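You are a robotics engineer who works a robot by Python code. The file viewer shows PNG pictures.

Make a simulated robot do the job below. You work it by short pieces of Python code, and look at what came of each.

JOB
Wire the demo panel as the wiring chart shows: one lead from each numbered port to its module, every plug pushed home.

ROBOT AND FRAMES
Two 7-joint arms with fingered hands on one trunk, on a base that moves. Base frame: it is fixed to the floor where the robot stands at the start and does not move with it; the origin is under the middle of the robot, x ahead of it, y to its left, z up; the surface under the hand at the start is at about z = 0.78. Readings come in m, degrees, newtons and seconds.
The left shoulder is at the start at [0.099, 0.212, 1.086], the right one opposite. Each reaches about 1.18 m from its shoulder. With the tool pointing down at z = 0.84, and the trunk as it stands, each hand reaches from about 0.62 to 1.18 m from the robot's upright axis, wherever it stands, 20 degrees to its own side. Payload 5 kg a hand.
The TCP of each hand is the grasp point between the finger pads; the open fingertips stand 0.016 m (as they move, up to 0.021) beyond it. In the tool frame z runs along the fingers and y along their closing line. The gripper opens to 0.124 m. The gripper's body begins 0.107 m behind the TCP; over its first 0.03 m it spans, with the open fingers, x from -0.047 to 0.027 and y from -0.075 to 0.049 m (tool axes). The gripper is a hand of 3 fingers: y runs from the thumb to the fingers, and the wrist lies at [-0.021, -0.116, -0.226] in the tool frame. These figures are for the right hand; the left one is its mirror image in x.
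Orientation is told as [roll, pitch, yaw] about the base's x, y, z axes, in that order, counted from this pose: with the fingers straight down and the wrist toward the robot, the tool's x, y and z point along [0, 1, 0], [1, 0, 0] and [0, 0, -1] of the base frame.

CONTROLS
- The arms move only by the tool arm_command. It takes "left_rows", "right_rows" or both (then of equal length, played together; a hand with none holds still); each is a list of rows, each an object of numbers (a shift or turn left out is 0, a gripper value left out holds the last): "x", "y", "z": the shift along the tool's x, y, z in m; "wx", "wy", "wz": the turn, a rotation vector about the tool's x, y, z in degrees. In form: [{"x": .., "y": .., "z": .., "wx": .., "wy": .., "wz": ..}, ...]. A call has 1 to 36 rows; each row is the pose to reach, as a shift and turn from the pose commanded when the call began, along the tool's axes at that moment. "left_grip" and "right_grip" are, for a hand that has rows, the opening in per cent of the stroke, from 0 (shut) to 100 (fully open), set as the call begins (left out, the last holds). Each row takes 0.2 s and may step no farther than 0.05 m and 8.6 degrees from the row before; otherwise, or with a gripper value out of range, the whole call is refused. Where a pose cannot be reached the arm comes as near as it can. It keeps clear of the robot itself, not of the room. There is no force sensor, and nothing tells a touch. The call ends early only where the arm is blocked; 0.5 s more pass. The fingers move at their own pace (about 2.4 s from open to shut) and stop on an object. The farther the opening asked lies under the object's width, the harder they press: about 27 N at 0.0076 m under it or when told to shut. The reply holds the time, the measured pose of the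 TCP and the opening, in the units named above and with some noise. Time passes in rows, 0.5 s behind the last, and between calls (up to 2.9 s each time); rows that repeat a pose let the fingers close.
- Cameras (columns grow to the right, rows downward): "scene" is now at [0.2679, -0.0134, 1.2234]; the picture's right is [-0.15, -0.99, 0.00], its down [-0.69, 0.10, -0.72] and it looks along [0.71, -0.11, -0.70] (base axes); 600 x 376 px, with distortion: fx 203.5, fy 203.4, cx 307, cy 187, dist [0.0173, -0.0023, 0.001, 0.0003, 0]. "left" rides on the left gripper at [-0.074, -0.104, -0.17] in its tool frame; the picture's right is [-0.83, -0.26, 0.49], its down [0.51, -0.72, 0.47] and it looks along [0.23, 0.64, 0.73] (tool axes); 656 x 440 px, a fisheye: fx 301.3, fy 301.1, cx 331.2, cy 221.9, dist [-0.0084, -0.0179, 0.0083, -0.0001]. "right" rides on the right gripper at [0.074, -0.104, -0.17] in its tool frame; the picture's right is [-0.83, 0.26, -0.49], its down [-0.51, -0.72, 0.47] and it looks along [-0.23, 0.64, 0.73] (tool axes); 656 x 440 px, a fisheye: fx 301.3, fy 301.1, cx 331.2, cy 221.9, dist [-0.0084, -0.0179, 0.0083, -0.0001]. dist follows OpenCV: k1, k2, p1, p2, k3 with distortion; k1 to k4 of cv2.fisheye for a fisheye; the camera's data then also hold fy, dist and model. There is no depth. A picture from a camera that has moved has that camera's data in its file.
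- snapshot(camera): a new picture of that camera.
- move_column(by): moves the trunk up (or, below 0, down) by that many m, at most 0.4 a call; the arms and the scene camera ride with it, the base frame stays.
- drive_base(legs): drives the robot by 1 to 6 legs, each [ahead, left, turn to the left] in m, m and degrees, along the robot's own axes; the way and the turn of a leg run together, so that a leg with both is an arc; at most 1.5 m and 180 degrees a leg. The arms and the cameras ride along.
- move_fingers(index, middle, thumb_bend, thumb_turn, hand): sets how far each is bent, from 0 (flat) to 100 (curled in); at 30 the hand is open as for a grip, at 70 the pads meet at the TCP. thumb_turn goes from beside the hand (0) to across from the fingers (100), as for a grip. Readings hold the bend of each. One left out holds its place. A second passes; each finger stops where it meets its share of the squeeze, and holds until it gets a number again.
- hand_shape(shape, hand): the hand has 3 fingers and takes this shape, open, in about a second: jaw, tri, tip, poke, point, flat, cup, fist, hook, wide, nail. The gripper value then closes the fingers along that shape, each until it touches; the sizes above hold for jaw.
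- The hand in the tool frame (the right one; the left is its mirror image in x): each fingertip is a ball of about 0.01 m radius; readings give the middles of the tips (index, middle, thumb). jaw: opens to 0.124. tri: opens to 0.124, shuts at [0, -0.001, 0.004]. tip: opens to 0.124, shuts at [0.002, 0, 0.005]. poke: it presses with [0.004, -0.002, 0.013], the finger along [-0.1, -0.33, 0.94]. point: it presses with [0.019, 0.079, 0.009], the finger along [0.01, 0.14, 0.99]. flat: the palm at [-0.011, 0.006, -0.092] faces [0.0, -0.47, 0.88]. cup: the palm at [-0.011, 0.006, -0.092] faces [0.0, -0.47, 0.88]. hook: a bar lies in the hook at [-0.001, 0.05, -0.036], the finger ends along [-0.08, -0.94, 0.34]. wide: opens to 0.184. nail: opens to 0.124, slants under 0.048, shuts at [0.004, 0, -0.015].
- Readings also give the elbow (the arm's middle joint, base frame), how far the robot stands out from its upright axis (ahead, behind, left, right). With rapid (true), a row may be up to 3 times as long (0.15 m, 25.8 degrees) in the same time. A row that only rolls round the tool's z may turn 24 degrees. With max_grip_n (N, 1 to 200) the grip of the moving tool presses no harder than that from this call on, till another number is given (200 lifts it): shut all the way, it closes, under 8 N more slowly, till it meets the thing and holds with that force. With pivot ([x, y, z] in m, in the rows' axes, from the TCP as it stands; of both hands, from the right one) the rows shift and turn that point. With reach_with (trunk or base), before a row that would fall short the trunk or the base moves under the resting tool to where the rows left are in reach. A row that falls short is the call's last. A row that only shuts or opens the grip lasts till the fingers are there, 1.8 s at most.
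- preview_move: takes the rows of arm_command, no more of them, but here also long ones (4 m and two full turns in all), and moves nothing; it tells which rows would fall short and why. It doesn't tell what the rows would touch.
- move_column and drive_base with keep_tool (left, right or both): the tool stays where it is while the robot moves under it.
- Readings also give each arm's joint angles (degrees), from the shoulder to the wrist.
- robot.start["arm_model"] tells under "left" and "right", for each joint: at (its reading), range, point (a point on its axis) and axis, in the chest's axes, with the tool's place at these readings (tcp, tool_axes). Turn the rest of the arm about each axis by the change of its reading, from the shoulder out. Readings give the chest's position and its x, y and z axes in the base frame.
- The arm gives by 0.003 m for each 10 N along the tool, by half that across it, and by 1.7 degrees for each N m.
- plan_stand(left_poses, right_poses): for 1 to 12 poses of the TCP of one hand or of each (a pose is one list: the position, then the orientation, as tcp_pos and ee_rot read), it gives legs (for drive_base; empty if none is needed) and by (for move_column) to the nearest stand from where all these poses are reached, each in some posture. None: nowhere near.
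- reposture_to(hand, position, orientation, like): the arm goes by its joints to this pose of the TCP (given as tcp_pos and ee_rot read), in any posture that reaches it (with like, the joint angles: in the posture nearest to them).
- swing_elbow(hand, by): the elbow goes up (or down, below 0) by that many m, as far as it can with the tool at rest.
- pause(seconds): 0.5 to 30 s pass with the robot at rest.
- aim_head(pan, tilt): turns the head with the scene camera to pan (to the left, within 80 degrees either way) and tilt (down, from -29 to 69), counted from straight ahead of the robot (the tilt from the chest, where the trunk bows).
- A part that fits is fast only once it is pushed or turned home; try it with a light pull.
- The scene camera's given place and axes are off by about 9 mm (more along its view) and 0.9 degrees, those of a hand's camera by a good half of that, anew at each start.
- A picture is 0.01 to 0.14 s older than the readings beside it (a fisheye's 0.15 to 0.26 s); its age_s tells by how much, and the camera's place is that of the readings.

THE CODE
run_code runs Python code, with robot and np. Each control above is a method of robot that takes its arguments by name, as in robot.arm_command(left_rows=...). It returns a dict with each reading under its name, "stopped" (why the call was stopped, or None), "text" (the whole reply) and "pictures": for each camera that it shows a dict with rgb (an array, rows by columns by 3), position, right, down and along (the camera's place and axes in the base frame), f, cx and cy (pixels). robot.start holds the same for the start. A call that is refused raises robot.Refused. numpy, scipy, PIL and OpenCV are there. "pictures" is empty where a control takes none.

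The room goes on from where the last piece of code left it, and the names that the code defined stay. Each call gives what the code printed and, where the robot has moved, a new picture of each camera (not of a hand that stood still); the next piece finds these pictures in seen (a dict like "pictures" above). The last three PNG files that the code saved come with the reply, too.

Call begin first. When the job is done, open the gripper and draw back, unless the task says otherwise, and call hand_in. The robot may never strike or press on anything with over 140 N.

Request:
begin()

```text
The code runs in /workdir/runs/start0.
time_s: 0.0
left_tcp_pos: [0.7718, 0.2183, 1.0853]
left_ee_rot: [0.0, 0.0, 0.0]
left_width: 0.1238
left_shape: jaw
left_bend: [30.0, 30.0, 30.0, 97.0]
left_fingertips: [[-0.0092, 0.0712, 0.004], [0.0162, 0.0703, 0.0053], [0.0001, -0.0718, 0.0018]]
left_joint angles: [105.5, 35.2, -29.8, 107.8, 49.4, -115.0, 38.4]
left_elbow: [0.4868, 0.4725, 0.975]
right_tcp_pos: [0.6468, -0.2507, 1.0369]
right_ee_rot: [0.0, 0.1, 0.0]
right_width: 0.1236
right_shape: jaw
right_bend: [30.0, 30.0, 30.0, 97.0]
right_fingertips: [[0.0084, 0.0707, 0.0036], [-0.0162, 0.0721, 0.005], [-0.0003, -0.0723, 0.0019]]
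right_joint angles: [103.1, 55.4, -35.5, 127.8, -114.3, 107.2, -126.8]
right_elbow: [0.3756, -0.5923, 0.9984]
trunk travel left (down, up): [-0.275, 0.288]
robot x, y, heading: [-0.0022, -0.0012, -0.3]
stands out: [0.868, 0.297, 0.568, 0.689]
chest position: [0.0825, -0.0002, 1.0988]
chest axes: [[0.8074, 0.0, -0.59], [0.0, 1.0, 0.0], [0.59, 0.0, 0.8074]]
head pan, tilt: [-8.5, 44.3]
at 0 s; pictures: scene, right, left
```

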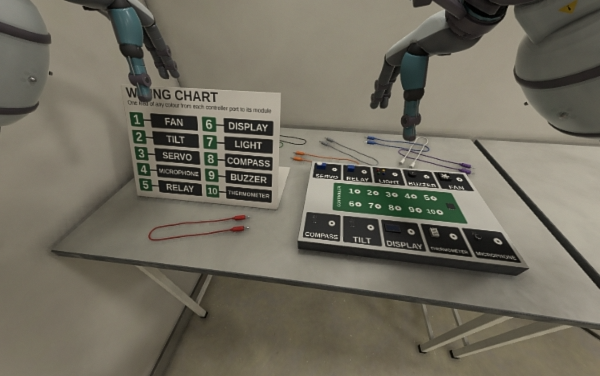

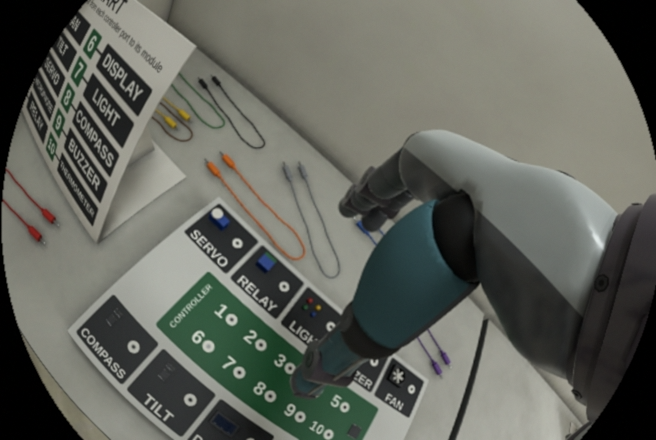

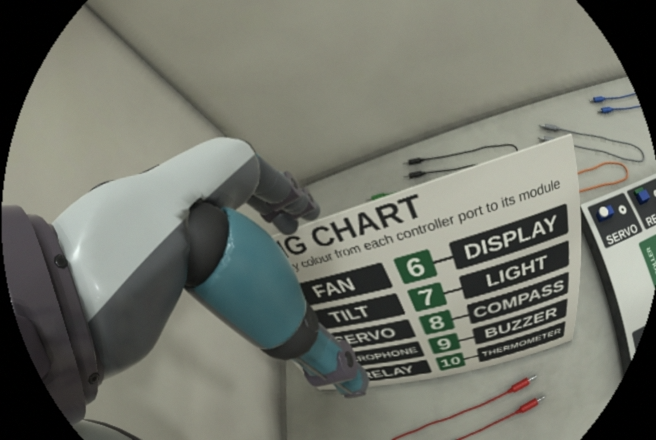

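```python
import cv2, os, json
from PIL import Image
print(os.getcwd(), os.listdir('.'))
print(robot.start.keys())
print(robot.start['arm_model'])
for k,v in robot.start['pictures'].items():
    print(k,{a:b for a,b in v.items() if a!='rgb'})
def up(pic,box=None,s=3,name='a.png'):
    im=pic['rgb'] if isinstance(pic,dict) else pic
    if box is not None:
        im=im[box[1]:box[3],box[0]:box[2]]
    im=cv2.resize(im,None,fx=s,fy=s,interpolation=cv2.INTER_CUBIC)
    Image.fromarray(im).save(name)
up(robot.start['pictures']['scene'],(100,60,560,300),3)
print([m for m in dir(robot) if not m.startswith('_')])
```

```text
/workdir/runs/start0 ['now.json', '.link', '.new', '.mark', '.shown', 'printed.txt', 'pics']
dict_keys(['stopped', 'text', 'time_s', 'left_tcp_pos', 'left_ee_rot', 'left_width', 'left_shape', 'left_bend', 'left_fingertips', 'left_joint angles', 'left_elbow', 'right_tcp_pos', 'right_ee_rot', 'right_width', 'right_shape', 'right_bend', 'right_fingertips', 'right_joint angles', 'right_elbow', 'trunk travel left (down, up)', 'robot x, y, heading', 'stands out', 'chest position', 'chest axes', 'head pan, tilt', 'pictures', 'arm_model'])
{'left': {'at': [105.54, 35.16, -29.81, 107.76, 49.42, -115.02, 38.39], 'range': [[-66.0, 170.0], [-23.0, 147.0], [-147.0, 147.0], [2.0, 144.0], [-164.0, 164.0], [-115.0, 115.0], [-172.0, 172.0]], 'point': [[0.02, 0.1279, 0.0], [0.02, 0.2117, 0.0], [0.133, 0.2944, 0.0314], [0.3984, 0.4726, 0.1376], [0.3976, 0.4084, 0.2684], [0.3378, 0.2394, 0.5094], [0.3905, 0.2394, 0.4934]], 'axis': [[0.0, -1.0, 0.0], [-0.268, 0.0, 0.9634], [-0.7876, -0.5759, -0.2191], [0.6146, -0.7094, -0.345], [0.1991, 0.5627, -0.8023], [-0.18, -0.7838, -0.5944], [-0.9571, 0.0001, 0.2897]], 'slides': [False, False, False, False, False, False, False], 'tcp': [0.5644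, 0.218, 0.3956], 'tool_axes': [[0.0, 1.0, 0.0], [0.8074, 0.0, 0.59], [0.59, 0.0, -0.8074]]}, 'right': {'at': [103.07, 55.45, -35.48, 127.84, -114.33, 107.15, -126.8], 'range': [[-66.0, 170.0], [-23.0, 147.0], [-147.0, 147.0], [2.0, 144.0], [-164.0, 164.0], [-115.0, 115.0], [-172.0, 172.0]], 'point': [[0.02, -0.128, 0.0], [0.02, -0.2117, 0.0], [0.0993, -0.3299, 0.0184], [0.2944, -0.5939, 0.0937], [0.2998, -0.5019, 0.2067], [0.2647, -0.2721, 0.3968], [0.3174, -0.2721, 0.3809]], 'axis': [[0.0, -1.0, 0.0], [0.2262, 0.0, -0.9741], [0.5525, -0.8236, 0.1283], [-0.7846, -0.4618, 0.4137], [-0.1167, 0.7653, 0.633], [-0.2316, 0.5988, -0.7666], [0.9572, -0.0001, -0.2893]], 'slides': [False, False, False, False, False, False, False], 'tcp': [0.4913, -0.2508, 0.2831], 'tool_axes': [[0.0001, 1.0, -0.0002], [0.8071, 0.0001, 0.5903], [0.5903, -0.0002, -0.8071]]}}
scene {'position': array([ 0.2679, -0.0134,  1.2234]), 'right': array([-0.1475, -0.9891,  0.    ]), 'down': array([-0.6906,  0.103 , -0.7159]), 'along': array([ 0.708 , -0.1056, -0.6982]), 'f': 203.5, 'cx': 307.0, 'cy': 187.0, 'fy': 203.4, 'dist': array([ 0.0173, -0.0023,  0.001 ,  0.0003,  0.    ]), 'model': 'radial', 'age_s': 0.043}
right {'position': array([ 0.5425, -0.1778,  1.2074]), 'right': array([ 0.2612, -0.8299,  0.493 ]), 'down': array([-0.7223, -0.5068, -0.4705]), 'along': array([ 0.6404, -0.2333, -0.7318]), 'f': 301.3, 'cx': 331.2, 'cy': 221.9, 'fy': 301.1, 'dist': array([-0.0084, -0.0179,  0.0083, -0.0001]), 'model': 'fisheye', 'age_s': 0.2}
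left {'position': array([0.6682, 0.1447, 1.2543]), 'right': array([-0.261 , -0.8306, -0.4919]), 'down': array([-0.7212,  0.5065, -0.4727]), 'along': array([ 0.6418,  0.2314, -0.7311]), 'f': 301.3, 'cx': 331.2, 'cy': 221.9, 'fy': 301.1, 'dist': array([-0.0084, -0.0179,  0.0083, -0.0001]), 'model': 'fisheye', 'age_s': 0.234}
['Refused', 'start']
at 0 s; pictures: a.png
```

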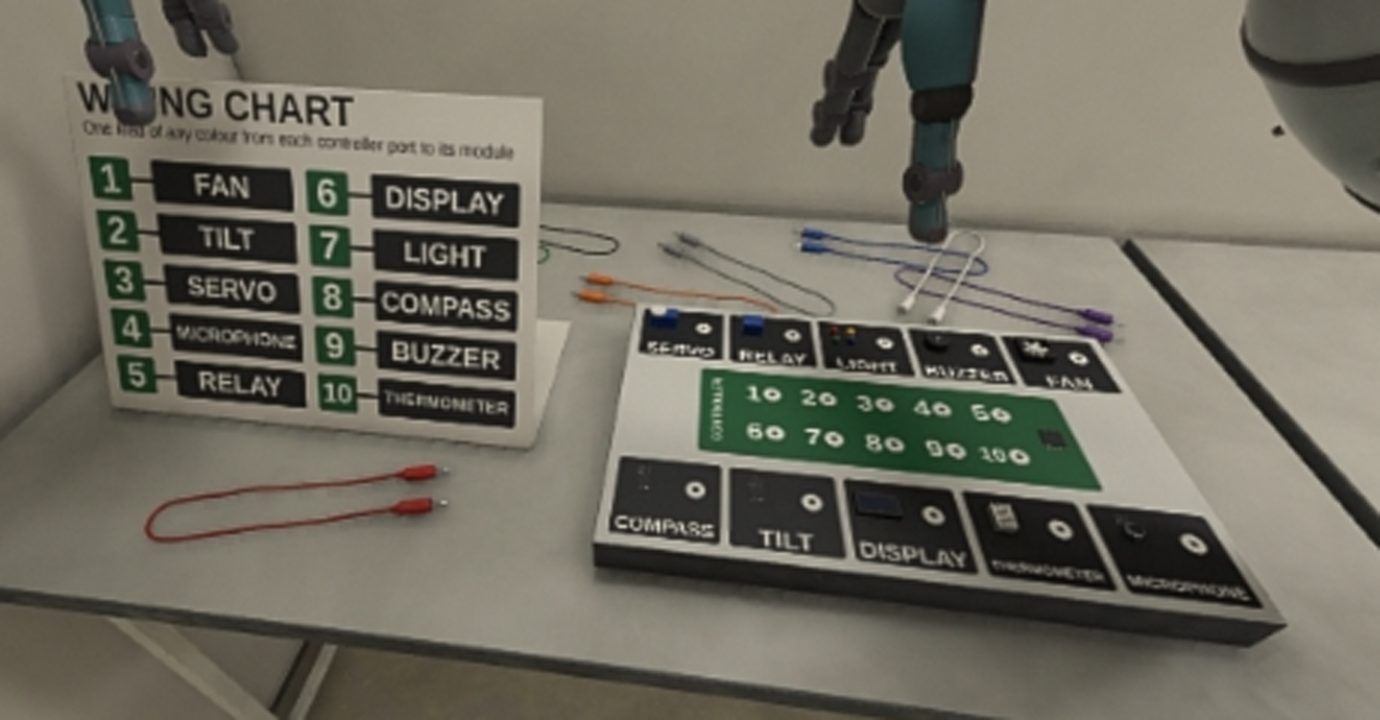

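```python
import time
print(os.listdir('pics'))
lib = r'''
import numpy as np, cv2, time, datetime, pickle
from PIL import Image
from scipy.spatial.transform import Rotation as Rot
R0=np.array([[0,1,0],[1,0,0],[0,0,-1.]]).T
def rpy2R(rpy): return Rot.from_euler('xyz',rpy,degrees=True).as_matrix()@R0
def R2rpy(R): return Rot.from_matrix(R@R0.T).as_euler('xyz',degrees=True)
def unit(v):
    v=np.asarray(v,float); return v/np.linalg.norm(v)
def camR(p):
    M=np.stack([p['right'],p['down'],p['along']],1)
    u,s,vt=np.linalg.svd(M); return u@vt
def proj(p,X):
    X=np.asarray(X,float); sh=X.shape[:-1]
    c=(X.reshape(-1,3)-p['position'])@camR(p)
    k=p['dist']
    if p['model']=='fisheye':
        r=np.hypot(c[:,0],c[:,1])+1e-12
        th=np.arctan2(r,c[:,2])
        td=th*(1+k[0]*th**2+k[1]*th**4+k[2]*th**6+k[3]*th**8)
        u=p['f']*td*c[:,0]/r+p['cx']; v=p['fy']*td*c[:,1]/r+p['cy']
        bad=th>1.3
    else:
        z=np.maximum(c[:,2],1e-6)
        x=c[:,0]/z; y=c[:,1]/z; r2=x*x+y*y
        f=1+k[0]*r2+k[1]*r2**2+k[4]*r2**3
        u=p['f']*(x*f+2*k[2]*x*y+k[3]*(r2+2*x*x))+p['cx']; v=p['fy']*(y*f+k[2]*(r2+2*y*y)+2*k[3]*x*y)+p['cy']
        bad=(c[:,2]<0.01)|(r2>5)
    o=np.stack([u,v],1); o[bad]=-1e4
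    return o.reshape(sh+(2,))
def ray(p,uv):
    uv=np.asarray(uv,float); sh=uv.shape[:-1]; uv=uv.reshape(-1,2)
    x=(uv[:,0]-p['cx'])/p['f']; y=(uv[:,1]-p['cy'])/p['fy']; k=p['dist']
    if p['model']=='fisheye':
        td=np.hypot(x,y)+1e-12; th=td.copy()
        for i in range(12): th=td/(1+k[0]*th**2+k[1]*th**4+k[2]*th**6+k[3]*th**8)
        d=np.stack([np.sin(th)*x/td,np.sin(th)*y/td,np.cos(th)],1)
    else:
        a,b=x.copy(),y.copy()
        for i in range(15):
            r2=a*a+b*b; f=1+k[0]*r2+k[1]*r2**2+k[4]*r2**3
            a,b=(x-(2*k[2]*a*b+k[3]*(r2+2*a*a)))/f,(y-(k[2]*(r2+2*b*b)+2*k[3]*a*b))/f
        d=np.stack([a,b,np.ones_like(a)],1); d/=np.linalg.norm(d,axis=1)[:,None]
    return (d@camR(p).T).reshape(sh+(3,))
def onz(p,uv,z):
    d=ray(p,uv); t=(z-p['position'][2])/d[...,2]
    return p['position']+d*t[...,None]
def tri(obs):
    A=np.zeros((3,3)); b=np.zeros(3)
    for p,uv in obs:
        d=ray(p,uv); M=np.eye(3)-np.outer(d,d); A+=M; b+=M@p['position']
    X=np.linalg.solve(A,b)
    return X,[np.round(proj(p,X)-np.array(uv),1) for p,uv in obs]
def save(im,name): Image.fromarray(np.ascontiguousarray(im)).save(name)
def ortho(p,xr,yr,z,res=0.001,grid=0.05,name=None):
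    # picture up = +x, right = -y
    xs=np.arange(xr[1],xr[0],-res); ys=np.arange(yr[1],yr[0],-res)
    X=np.stack(list(np.meshgrid(xs,ys,indexing='ij'))+[np.full((len(xs),len(ys)),z)],-1)
    uv=proj(p,X).astype(np.float32)
    im=cv2.remap(p['rgb'],uv[...,0],uv[...,1],cv2.INTER_CUBIC)
    if grid:
        o=im.copy()
        for x in np.arange(np.ceil(xr[0]/grid)*grid,xr[1],grid):
            r=int(round((xr[1]-x)/res)); cv2.line(o,(0,r),(im.shape[1],r),(0,255,255),1)
        for y in np.arange(np.ceil(yr[0]/grid)*grid,yr[1],grid):
            c=int(round((yr[1]-y)/res)); cv2.line(o,(c,0),(c,im.shape[0]),(0,255,255),1)
        im=cv2.addWeighted(im,0.75,o,0.25,0)
        for x in np.arange(np.ceil(xr[0]/grid)*grid,xr[1],grid):
            r=int(round((xr[1]-x)/res)); cv2.putText(im,'%.2f'%x,(2,r-2),0,0.4,(255,255,0),1)
        for y in np.arange(np.ceil(yr[0]/grid)*grid,yr[1],grid):
            c=int(round((yr[1]-y)/res)); cv2.putText(im,'%.2f'%y,(c+2,12),0,0.4,(255,255,0),1)
    if name: save(im,name)
    return im
def zoom(p,box,s=4,name=None,step=10,marks=None):
    im=p['rgb'] if isinstance(p,dict) else p
    x0,y0,x1,y1=[int(a) for a in box]
    M=np.array([[s,0,-x0*s],[0,s,-y0*s]],float)
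    o=cv2.warpAffine(im,M,((x1-x0)*s,(y1-y0)*s),flags=cv2.INTER_CUBIC)
    if step:
        for x in range(int(np.ceil(x0/step))*step,x1,step):
            cv2.line(o,((x-x0)*s,0),((x-x0)*s,6),(255,255,0),1); cv2.putText(o,str(x),((x-x0)*s-10,18),0,0.35,(255,255,0),1)
        for y in range(int(np.ceil(y0/step))*step,y1,step):
            cv2.line(o,(0,(y-y0)*s),(6,(y-y0)*s),(255,255,0),1); cv2.putText(o,str(y),(8,(y-y0)*s+4),0,0.35,(255,255,0),1)
    if marks is not None:
        for m in np.asarray(marks,float).reshape(-1,2):
            if m[0]>-1000: cv2.drawMarker(o,(int(round((m[0]-x0)*s)),int(round((m[1]-y0)*s))),(0,255,255),cv2.MARKER_CROSS,9,1)
    if name: save(o,name)
    return o
'''
open('lib.py','w').write(lib); exec(lib)
P=robot.start['pictures']
ortho(P['scene'],(0.4,1.3),(-0.8,0.6),0.78,name='a.png')
ortho(P['right'],(0.4,1.3),(-0.8,0.6),0.78,name='b.png')
ortho(P['left'],(0.4,1.3),(-0.8,0.6),0.78,name='c.png')
```

```text
['001_scene.png', '001_right.png', '000_scene.png', '000_left.json', '001_right.json', '000_left.png', '000_scene.json', '000_right.png', '001_left.png', '001_left.json', '001_scene.json', '000_right.json']
at 0 s; pictures: a.png, b.png, c.png
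```

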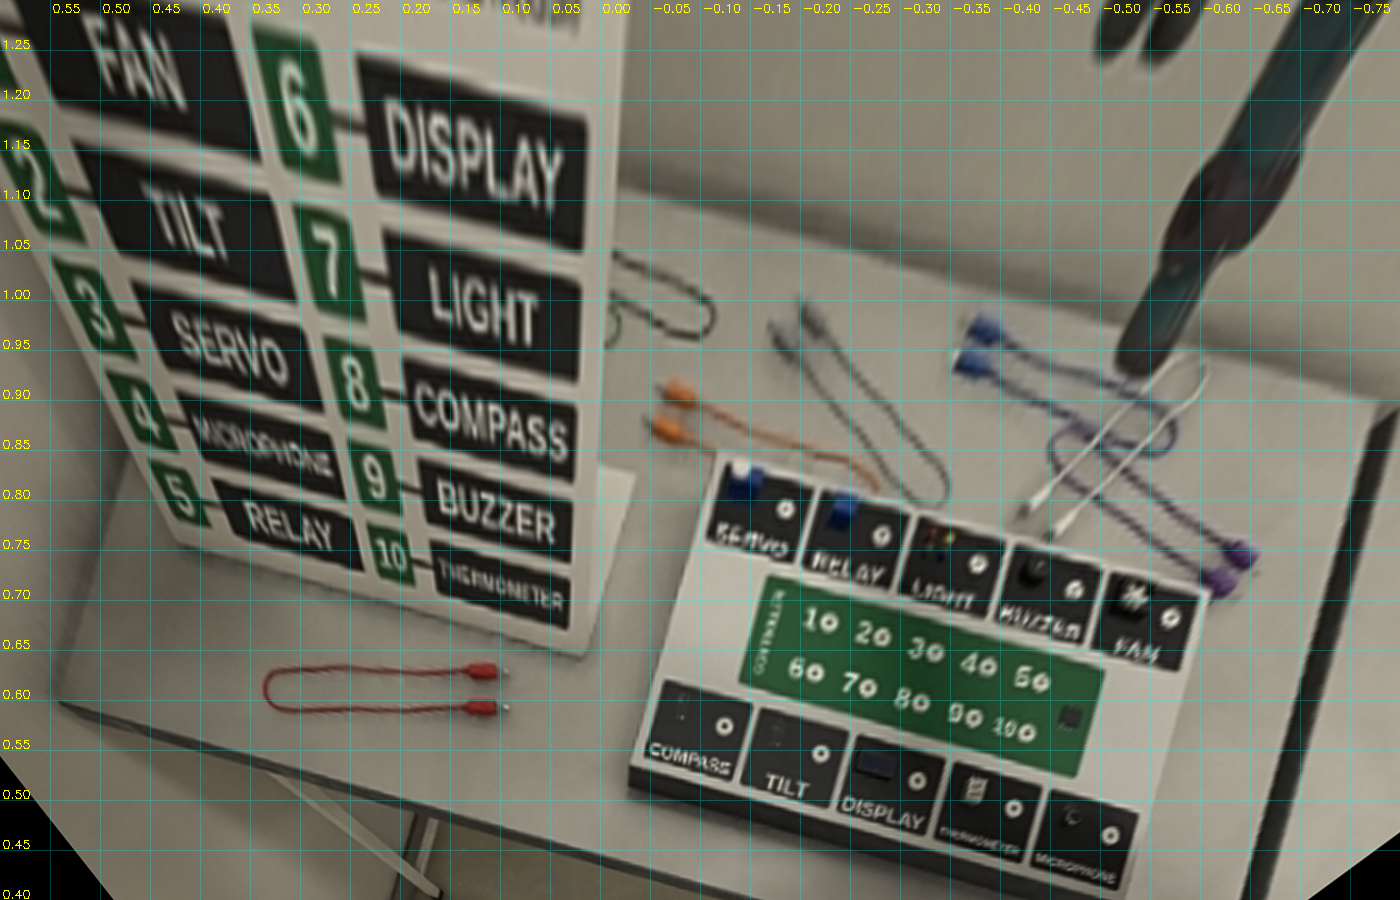

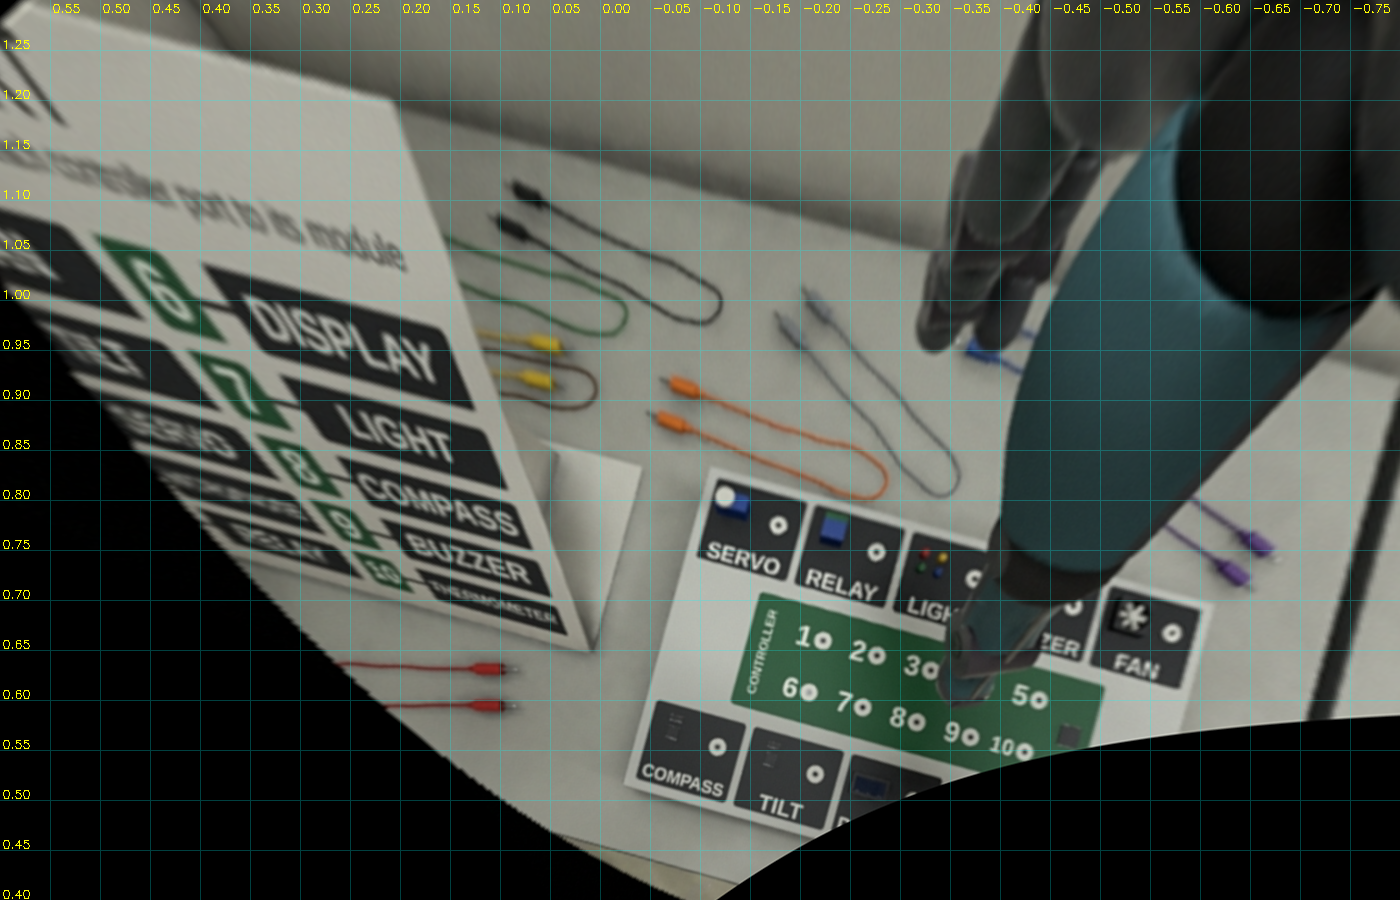

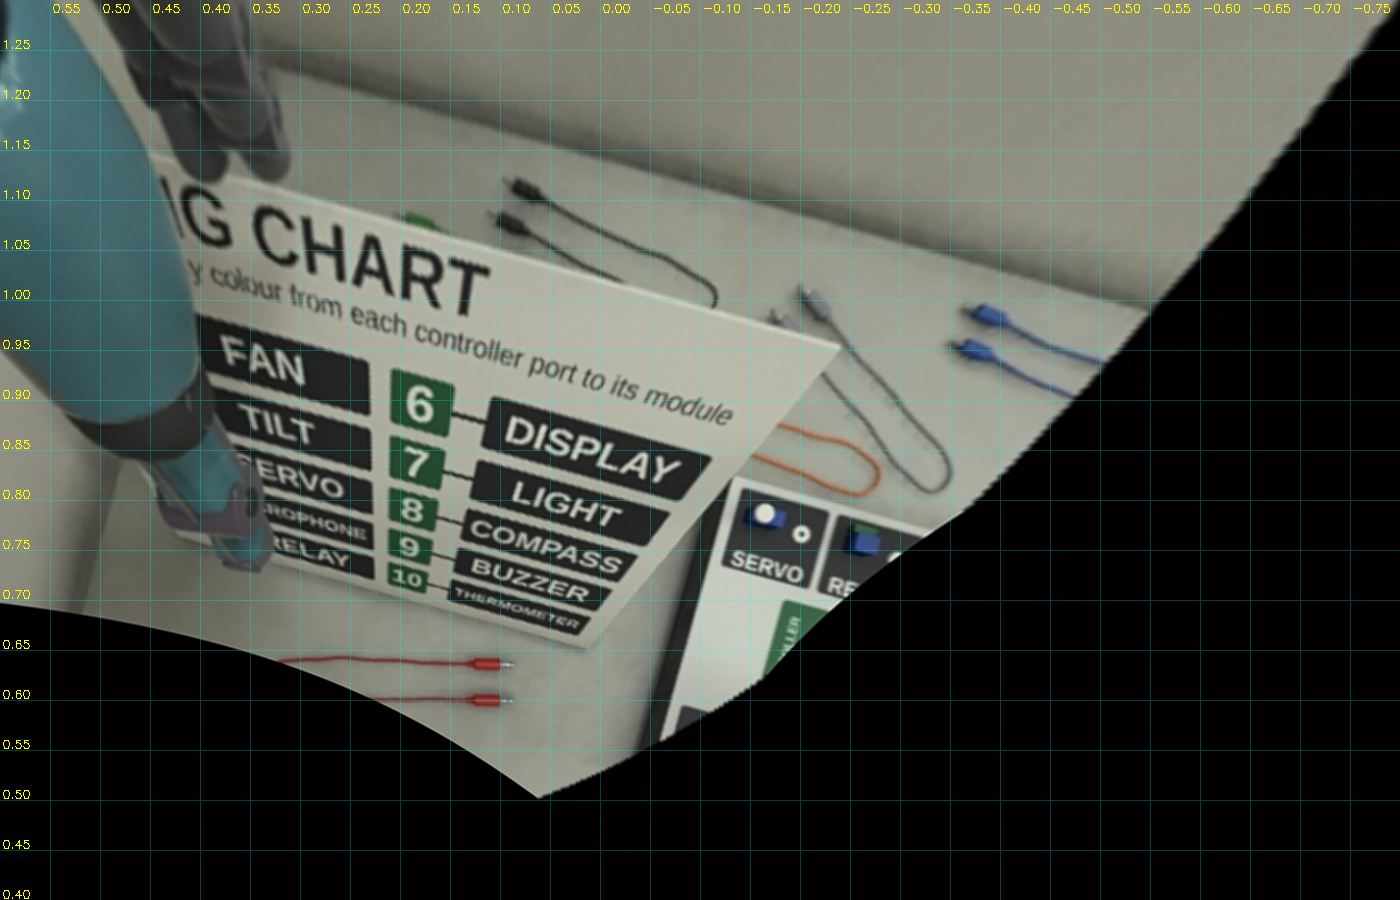

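```python
ims=[]
for pan,tilt in [(70,20),(25,20),(-25,20),(-70,20)]:
    r=robot.aim_head(pan=pan,tilt=tilt)
    if not r['pictures']: r=robot.snapshot(camera='scene')
    ims.append(r['pictures']['scene'])
print(r['text'])
save(np.vstack([np.hstack([ims[0]['rgb'],ims[1]['rgb']]),np.hstack([ims[2]['rgb'],ims[3]['rgb']])]),'a.png')
room=ims
r=robot.aim_head(pan=-15,tilt=40)
```

```text
taken
at 8 s; pictures: scene, a.png
```

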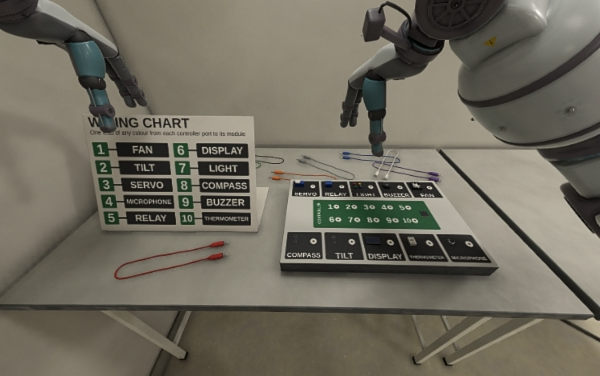

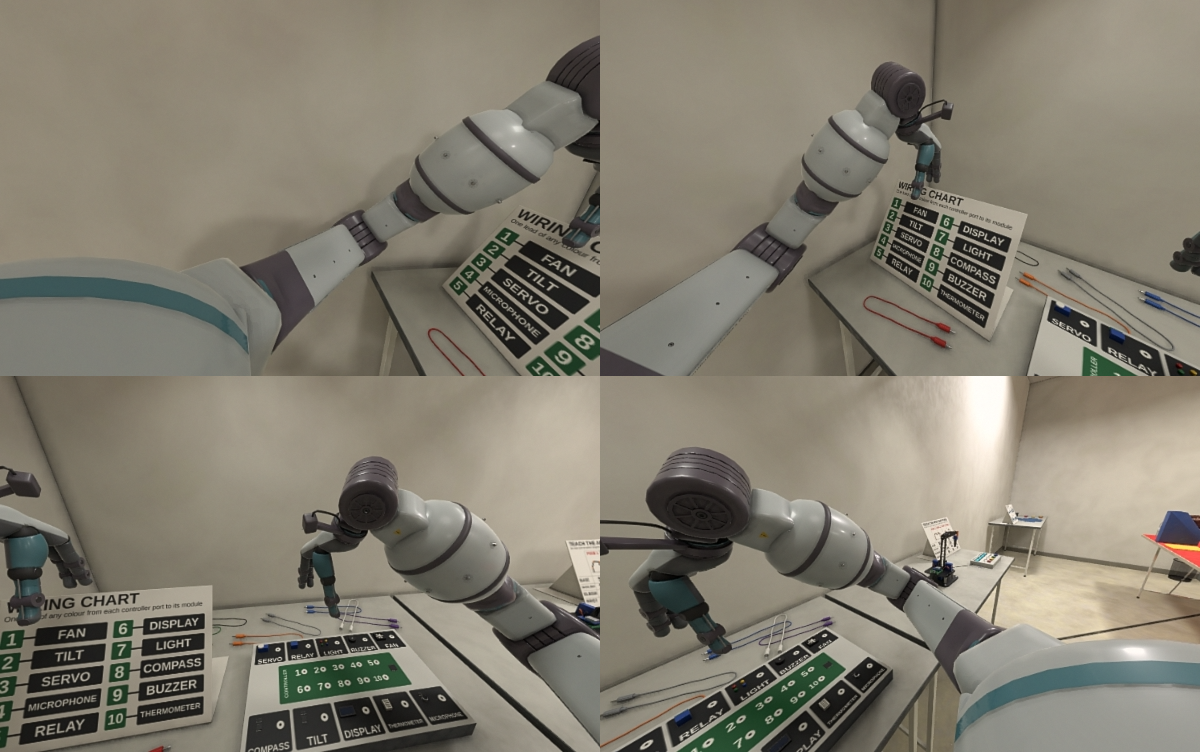

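```python
S=seen['scene']
a=ortho(S,(-0.2,1.6),(-1.4,1.2),0.0,res=0.003,grid=0.2)
b=ortho(S,(-0.2,1.6),(-1.4,1.2),0.78,res=0.003,grid=0.2)
save(np.vstack([a,b]),'a.png')
# chart top right corner
X,e=tri([(P['scene'],(281,92.5)),(P['right'],(196,46)),(P['left'],(573,134))]);print(X,e)
X,e=tri([(P['scene'],(277,209)),(P['right'],(97,241)),(P['left'],(571,341))]);print(X,e)
print(ray(room[1],(334,20)),ray(room[1],(332,100)),room[1]['position'])
```

```text
[ 0.79476729 -0.02843199  1.04109177] [array([ 0.5, -0.9]), array([-1.1,  1.2]), array([-1. ,  0.7])]
[0.65075683 0.01451423 0.77180855] [array([ 0.7, -0.4]), array([-0.9,  0.8]), array([-1., -0.])]
[0.89428408 0.307811   0.32482052] [0.9458899  0.32024682 0.05229025] [0.273  0.0446 1.2654]
at 8 s; pictures: a.png
```

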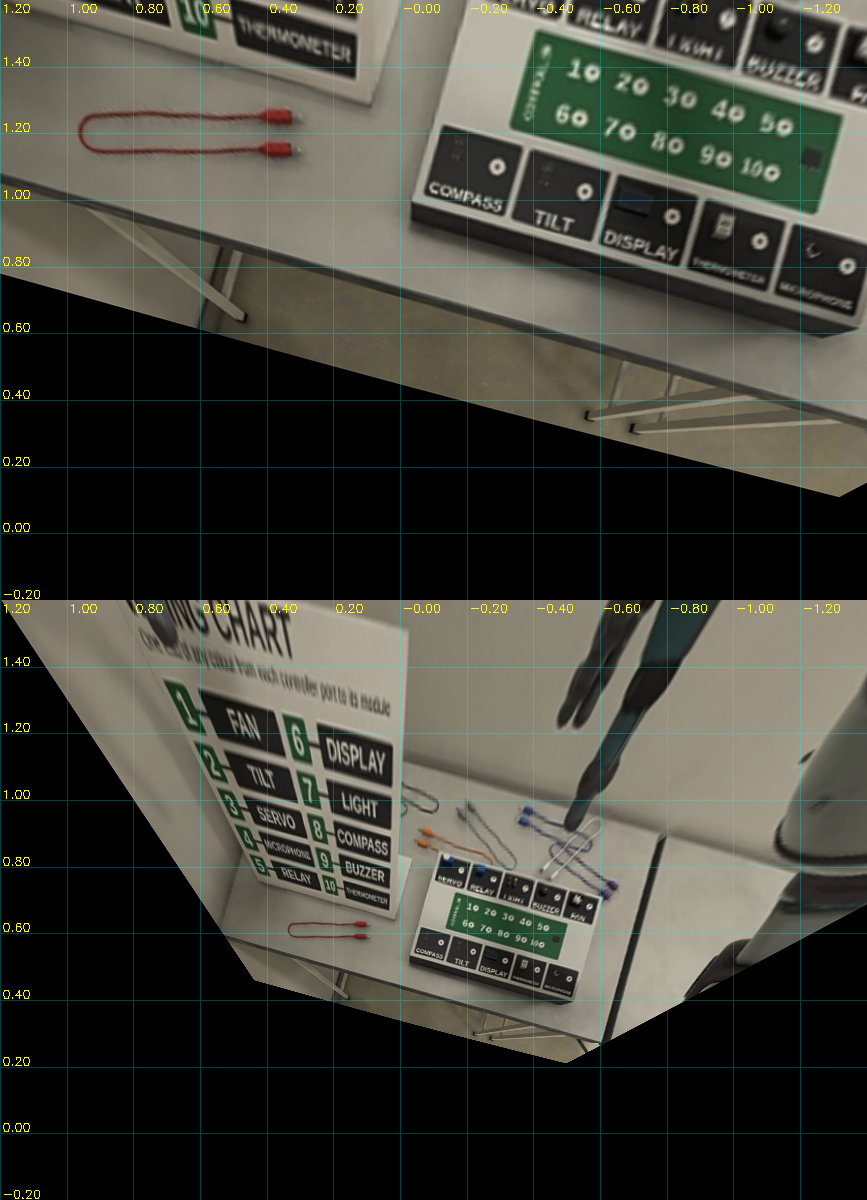

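```python
r=robot.move_column(by=0.15)
print(r['text'])
r=robot.move_column(by=0.12)
print(r['text'])
```

```text
time_s: 10.5
left_tcp_pos: [0.7727, 0.2171, 1.2327]
left_ee_rot: [-0.1, 0.1, 0.0]
left_width: 0.1238
left_shape: jaw
left_bend: [30.0, 30.0, 30.0, 97.0]
left_fingertips: [[-0.0092, 0.0712, 0.004], [0.0162, 0.0703, 0.0053], [0.0001, -0.0718, 0.0018]]
left_joint angles: [98.1, 32.0, -28.3, 103.4, 46.0, -115.2, 34.7]
left_elbow: [0.4741, 0.45, 1.1168]
right_tcp_pos: [0.6485, -0.2514, 1.1843]
right_ee_rot: [-0.1, 0.2, 0.0]
right_width: 0.124
right_shape: jaw
right_bend: [30.0, 30.0, 30.0, 97.0]
right_fingertips: [[0.0084, 0.0707, 0.0036], [-0.0162, 0.0721, 0.005], [-0.0003, -0.0723, 0.0019]]
right_joint angles: [101.8, 57.0, -43.7, 124.0, -113.0, 102.6, -126.9]
right_elbow: [0.3496, -0.6016, 1.1711]
trunk travel left (down, up): [-0.425, 0.138]
robot x, y, heading: [-0.0021, -0.0012, -0.3]
stands out: [0.869, 0.262, 0.545, 0.693]
chest position: [0.0581, -0.0011, 1.2371]
chest axes: [[0.8815, 0.0001, -0.4721], [0.0, 1.0, 0.0001], [0.4721, -0.0001, 0.8815]]
head pan, tilt: [-14.9, 39.9]
time_s: 12.5
left_tcp_pos: [0.7733, 0.2182, 1.3503]
left_ee_rot: [-0.1, 0.1, -0.1]
left_width: 0.1238
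left_shape: jaw
left_bend: [30.0, 30.0, 30.0, 97.0]
left_fingertips: [[-0.0092, 0.0712, 0.004], [0.0162, 0.0703, 0.0053], [0.0001, -0.0718, 0.0018]]
left_joint angles: [80.4, 27.7, -26.9, 95.4, 39.7, -111.6, 28.5]
left_elbow: [0.435, 0.4198, 1.2403]
right_tcp_pos: [0.649, -0.25, 1.3028]
right_ee_rot: [-0.1, 0.4, 0.1]
right_width: 0.124
right_shape: jaw
right_bend: [30.0, 30.0, 30.0, 97.0]
right_fingertips: [[0.0084, 0.0707, 0.0036], [-0.0162, 0.0721, 0.005], [-0.0003, -0.0723, 0.0019]]
right_joint angles: [89.0, 56.1, -52.3, 117.1, -114.8, 96.1, -129.2]
right_elbow: [0.3081, -0.5915, 1.3183]
trunk travel left (down, up): [-0.545, 0.018]
robot x, y, heading: [-0.0023, -0.0012, -0.3]
stands out: [0.87, 0.26, 0.513, 0.687]
chest position: [0.0014, 0.0006, 1.3653]
chest axes: [[0.9805, 0.0, -0.1966], [0.0, 1.0, -0.0001], [0.1966, 0.0001, 0.9805]]
head pan, tilt: [-14.9, 39.9]
at 13 s; pictures: scene, right, left
```

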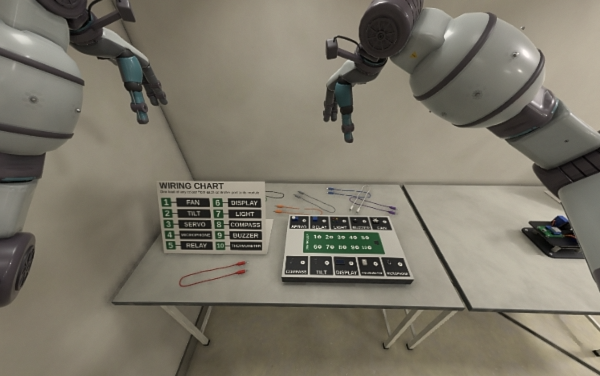

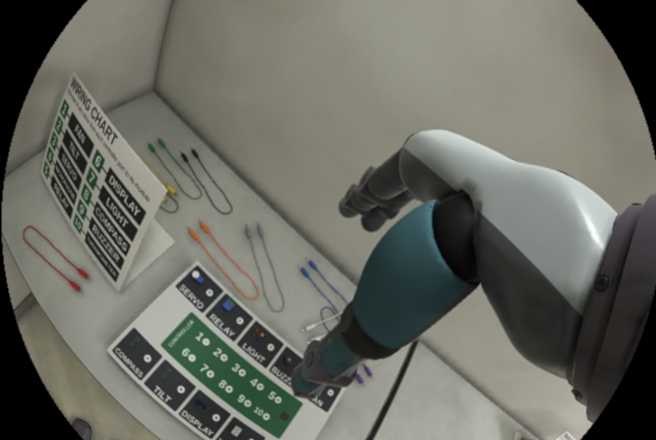

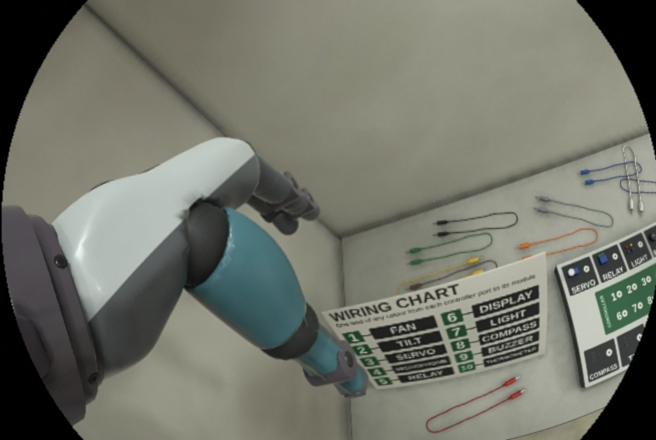

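```python
lib2 = r'''
AM=robot.start['arm_model']
ST={'r':None}
CMD={}
def keep(r):
    if 'right_tcp_pos' in r: ST['r']=r
    if r.get('stopped'): print('STOPPED:',r['stopped'])
    return r
def meas(h,r=None):
    r=r or ST['r']; return np.array(r[h+'_tcp_pos'],float),rpy2R(r[h+'_ee_rot'])
def joints(h,r=None): return np.array((r or ST['r'])[h+'_joint angles'],float)
def chest(r=None):
    r=r or ST['r']; return np.array(r['chest position'],float),np.array(r['chest axes'],float).T
def rotv(ax,deg): return Rot.from_rotvec(unit(ax)*np.radians(deg)).as_matrix()
def _rod(a,t):
    K=np.array([[0,-a[2],a[1]],[a[2],0,-a[0]],[-a[1],a[0],0]]); return np.eye(3)+np.sin(t)*K+(1-np.cos(t))*K@K
_AM={h:dict(at=np.array(m['at']),pt=np.array(m['point']),ax=np.array([unit(a) for a in m['axis']]),tcp=np.array(m['tcp']),R=Rot.from_matrix(np.array(m['tool_axes']).T).as_matrix(),rg=np.array(m['range'])) for h,m in AM.items()}
def fk(h,q,ch=None):
    m=_AM[h]; cp,cR=ch or chest()
    R=cR.copy(); t=cp.copy(); pts=[]; axs=[]
    for i in range(7):
        pts.append(R@m['pt'][i]+t); axs.append(R@m['ax'][i])
        Ri=_rod(m['ax'][i],np.radians(q[i]-m['at'][i]))
        t=t+R@(m['pt'][i]-Ri@m['pt'][i]); R=R@Ri
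    return R@m['tcp']+t,R@m['R'],np.array(pts),np.array(axs)
def ik(h,p,R,q0,ch=None,it=60,mg=3):
    m=_AM[h]; q=np.array(q0,float); lo=m['rg'][:,0]+mg; hi=m['rg'][:,1]-mg
    q=np.clip(q,lo,hi)
    for k in range(it):
        t,Rt,pts,axs=fk(h,q,ch)
        e=np.r_[p-t,0.3*Rot.from_matrix(R@Rt.T).as_rotvec()]
        if np.linalg.norm(e)<2e-4: break
        J=np.vstack([np.cross(axs,t-pts).T,0.3*axs.T])
        for _ in range(3):
            dq=np.degrees(J.T@np.linalg.solve(J@J.T+1e-4*np.eye(6),e))
            b=((q<=lo+1e-6)&(dq<0))|((q>=hi-1e-6)&(dq>0))
            if not b.any(): break
            J[:,b]=0
        dq*=min(1,20/max(1e-9,np.abs(dq).max()))
        q=np.clip(q+dq,lo,hi)
    return q,np.linalg.norm(e)
def sync(h): CMD[h]=meas(h)
def mkrows(p0,Ra,way,ds=0.04,da=7.0):
    rows=[]; pp,Rp=p0,Ra
    for p,R in way:
        rv=Rot.from_matrix(Rp.T@R).as_rotvec()
        n=int(max(1,np.ceil(np.linalg.norm(p-pp)/ds-1e-6),np.ceil(np.degrees(np.linalg.norm(rv))/da-1e-6)))
        for i in range(1,n+1):
            rows.append((pp+(p-pp)*i/n,Rp@Rot.from_rotvec(rv*i/n).as_matrix()))
        pp,Rp=p,R
    return rows
def rel(p0,Ra,rows):
    o=[]
    for p,R in rows:
        d=Ra.T@(p-p0); w=np.degrees(Rot.from_matrix(Ra.T@R).as_rotvec())
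        o.append(dict(x=float(d[0]),y=float(d[1]),z=float(d[2]),wx=float(w[0]),wy=float(w[1]),wz=float(w[2])))
    return o
def ang(Ra,Rb): return np.degrees(np.linalg.norm(Rot.from_matrix(Ra.T@Rb).as_rotvec()))
def path(h,way,grip=None,ds=0.04,da=7.0,hold=0,quiet=False,**kw):
    rows=mkrows(*CMD[h],[(np.array(p,float),R) for p,R in way],ds,da); rows+= [rows[-1]]*hold
    while rows:
        n=1
        while n<min(36,len(rows)) and ang(CMD[h][1],rows[n][1])<150: n+=1
        part,rows=rows[:n],rows[n:]
        a={h+'_rows':rel(*CMD[h],part)}; a.update(kw)
        if grip is not None: a[h+'_grip']=float(grip)
        r=keep(robot.arm_command(**a)); CMD[h]=part[-1]
        p,R=meas(h); ep=np.linalg.norm(p-part[-1][0]); ea=ang(R,part[-1][1])
        extra=[l for l in r['text'].split('\n') if not any(l.startswith(k) for k in r.keys())]
        if extra: print('NOTE',extra)
        if r['stopped'] or ep>0.012 or ea>4:
            print('!! off by',round(ep,4),round(ea,1)); sync(h); r['bad']=True; break
    if not quiet: print(h,np.round(p,4),r[h+'_ee_rot'],'err',np.round((p-part[-1][0])*1000,1),round(ea,1),'w',r[h+'_width'],'q',r[h+'_joint angles'])
    return r
def go(h,p=None,R=None,**kw):
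    return path(h,[(CMD[h][0] if p is None else p,CMD[h][1] if R is None else R)],**kw)
def by(h,d,**kw): return go(h,CMD[h][0]+np.array(d,float),**kw)
def grip(h,g,n=4,**kw): return go(h,grip=g,hold=n,**kw)
def snap(c): return robot.snapshot(camera=c)['pictures'][c]
def preview(h,way):
    rows=mkrows(*CMD[h],[(np.array(p,float),R) for p,R in way],0.15,25)
    print(robot.preview_move(**{h+'_rows':rel(*CMD[h],rows)})['text'])
TH=np.radians(-14.6); U=np.array([np.cos(TH),np.sin(TH),0]); V=np.array([-np.sin(TH),np.cos(TH),0]); Z=np.array([0,0,1.])
def uvz(u,v,z): return u*U+v*V+z*Z
def touv(p): p=np.asarray(p); return np.stack([p@U,p@V,p@Z],-1)
'''
open('lib2.py','w').write(lib2); exec(lib2)
keep(r); sync('left'); sync('right')
for h in ('left','right'):
    t,R,pts,axs=fk(h,joints(h)); print(t,meas(h)[0],R2rpy(R)); print(np.round(pts,3))
ims=[]
for sh in ('tip','nail'):
    r=keep(robot.hand_shape(shape=sh,hand='right')); print(sh,r['right_fingertips'],r['right_bend'],r['right_width'])
    for g in (30,10,0):
        r=grip('right',g,n=8,quiet=True); print(g,r['right_fingertips'],r['right_bend'],r['right_width'])
        ims.append(r['pictures']['right']['rgb'][140:440,230:530])
save(np.vstack([np.hstack(ims[:3]),np.hstack(ims[3:])]),'a.png')
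print(r['pictures'].keys())
```

```text
[0.77302116 0.21828754 1.34867716] [0.7733 0.2182 1.3503] [-0.11008923  0.31359546 -0.04558587]
[[0.021 0.128 1.361]
 [0.021 0.212 1.361]
 [0.14  0.279 1.316]
 [0.435 0.42  1.237]
 [0.528 0.373 1.339]
 [0.658 0.24  1.575]
 [0.691 0.24  1.531]]
[ 0.64784425 -0.24948263  1.30200905] [ 0.649  -0.25    1.3028] [0.03338624 0.32168249 0.10238949]
[[ 0.021 -0.127  1.361]
 [ 0.021 -0.211  1.361]
 [ 0.099 -0.33   1.344]
 [ 0.309 -0.592  1.321]
 [ 0.402 -0.503  1.39 ]
 [ 0.533 -0.271  1.528]
 [ 0.566 -0.271  1.484]]
tip [[-0.0002, 0.072, 0.0027], [-0.0128, -0.0031, -0.0503], [-0.0003, -0.0723, 0.0019]] [31.0, 90.0, 30.0, 97.0] 0.116
30 [[0.0011, 0.028, 0.0041], [-0.0132, -0.0043, -0.0574], [0.0001, -0.0288, 0.0047]] [57.0, 93.0, 59.0, 100.0] 0.0358
Traceback (most recent call last):
  File "code6", line 97, in <module>
    ims.append(r['pictures']['right']['rgb'][140:440,230:530])
               ~~~~~~~~~~~~~^^^^^^^^^
KeyError: 'right'
at 17 s; pictures: scene, right, left
```

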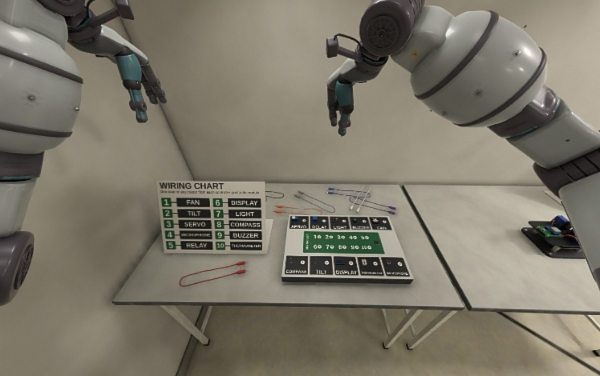

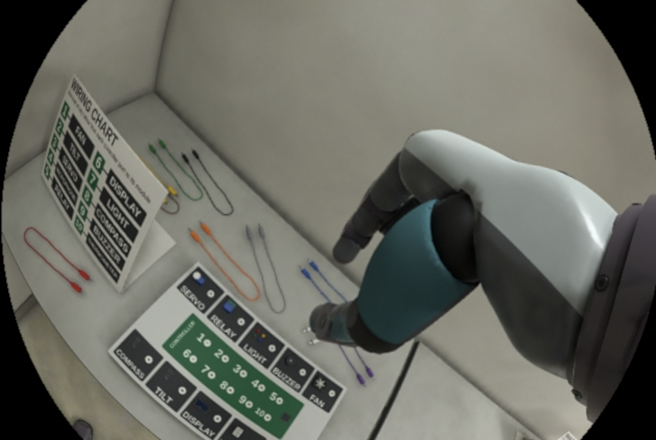

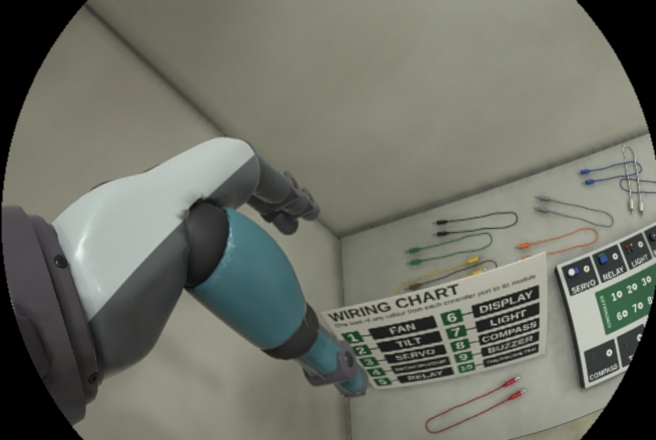

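```python
print(r['pictures'].keys()); print(r['text'])
ims=[]
for sh in ('tip','nail'):
    if sh=='nail':
        r=keep(robot.hand_shape(shape=sh,hand='right')); print(sh,r['right_fingertips'],r['right_bend'],r['right_width'])
    for g in ((20,10,0) if sh=='tip' else (40,30,20,10,0)):
        r=grip('right',g,n=5,quiet=True); print(g,r['right_fingertips'],r['right_bend'],r['right_width'])
        ims.append(zoom(snap('right'),(260,190,420,370),2,step=0))
save(np.vstack([np.hstack(ims[:4]),np.hstack(ims[4:])]),'a.png')
```

```text
dict_keys([])
time_s: 17.4
left_tcp_pos: [0.7728, 0.2184, 1.3535]
left_ee_rot: [0.0, 0.0, -0.1]
left_width: 0.1238
left_shape: jaw
left_bend: [30.0, 30.0, 30.0, 97.0]
left_fingertips: [[-0.0092, 0.0712, 0.004], [0.0162, 0.0703, 0.0053], [0.0001, -0.0718, 0.0018]]
left_joint angles: [80.6, 27.8, -26.9, 95.5, 39.7, -111.6, 28.5]
left_elbow: [0.4343, 0.4199, 1.2405]
right_tcp_pos: [0.6466, -0.2505, 1.3073]
right_ee_rot: [0.0, -0.1, 0.1]
right_width: 0.0358
right_shape: tip
right_bend: [57.0, 93.0, 59.0, 100.0]
right_fingertips: [[0.0011, 0.028, 0.0041], [-0.0132, -0.0043, -0.0574], [0.0001, -0.0288, 0.0047]]
right_joint angles: [89.1, 56.2, -52.2, 117.2, -114.8, 96.1, -129.2]
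right_elbow: [0.3088, -0.5925, 1.3221]
right joints allow a turn about the tool's z of: [310.0, -40.0]
trunk travel left (down, up): [-0.545, 0.018]
robot x, y, heading: [-0.0022, -0.0012, -0.3]
stands out: [0.867, 0.26, 0.513, 0.687]
chest position: [0.0019, -0.0004, 1.3653]
chest axes: [[0.981, 0.0, -0.1941], [0.0, 1.0, 0.0], [0.1941, 0.0, 0.981]]
head pan, tilt: [-14.9, 39.9]
20 [[0.0023, 0.0221, 0.0055], [-0.0132, -0.0043, -0.0574], [-0.0009, -0.0231, 0.003]] [62.0, 93.0, 62.0, 100.0] 0.0262
10 [[0.0023, 0.0154, 0.005], [-0.0132, -0.0043, -0.0574], [0.0003, -0.0167, 0.0028]] [65.0, 93.0, 66.0, 100.0] 0.0131
0 [[0.0045, 0.0062, 0.0052], [-0.013, -0.0029, -0.07], [-0.0015, -0.0067, 0.003]] [70.0, 100.0, 70.0, 100.0] 0.0001
nail [[0.0002, 0.0654, 0.0051], [-0.0128, -0.0055, -0.0579], [0.0006, -0.068, 0.0036]] [33.0, 93.0, 32.0, 96.0] 0.114
40 [[0.003, 0.0352, -0.0136], [-0.013, -0.0045, -0.0575], [0.0017, -0.0355, -0.0152]] [62.0, 93.0, 44.0, 100.0] 0.0499
30 [[0.0041, 0.0284, -0.0137], [-0.0128, -0.0041, -0.0561], [0.0028, -0.0301, -0.0171]] [69.0, 93.0, 50.0, 100.0] 0.0375
20 [[0.0046, 0.0214, -0.0152], [-0.013, -0.0042, -0.0571], [0.0029, -0.0229, -0.016]] [72.0, 93.0, 50.0, 100.0] 0.0243
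10 [[0.0056, 0.0167, -0.0137], [-0.013, -0.0042, -0.0571], [0.0032, -0.0167, -0.0164]] [73.0, 93.0, 50.0, 100.0] 0.0127
0 [[0.0064, 0.0058, -0.0139], [-0.0133, -0.0035, -0.0699], [0.0029, -0.0092, -0.0174]] [76.0, 100.0, 55.0, 100.0] 0.0003
at 36 s; pictures: scene, right, a.png
```

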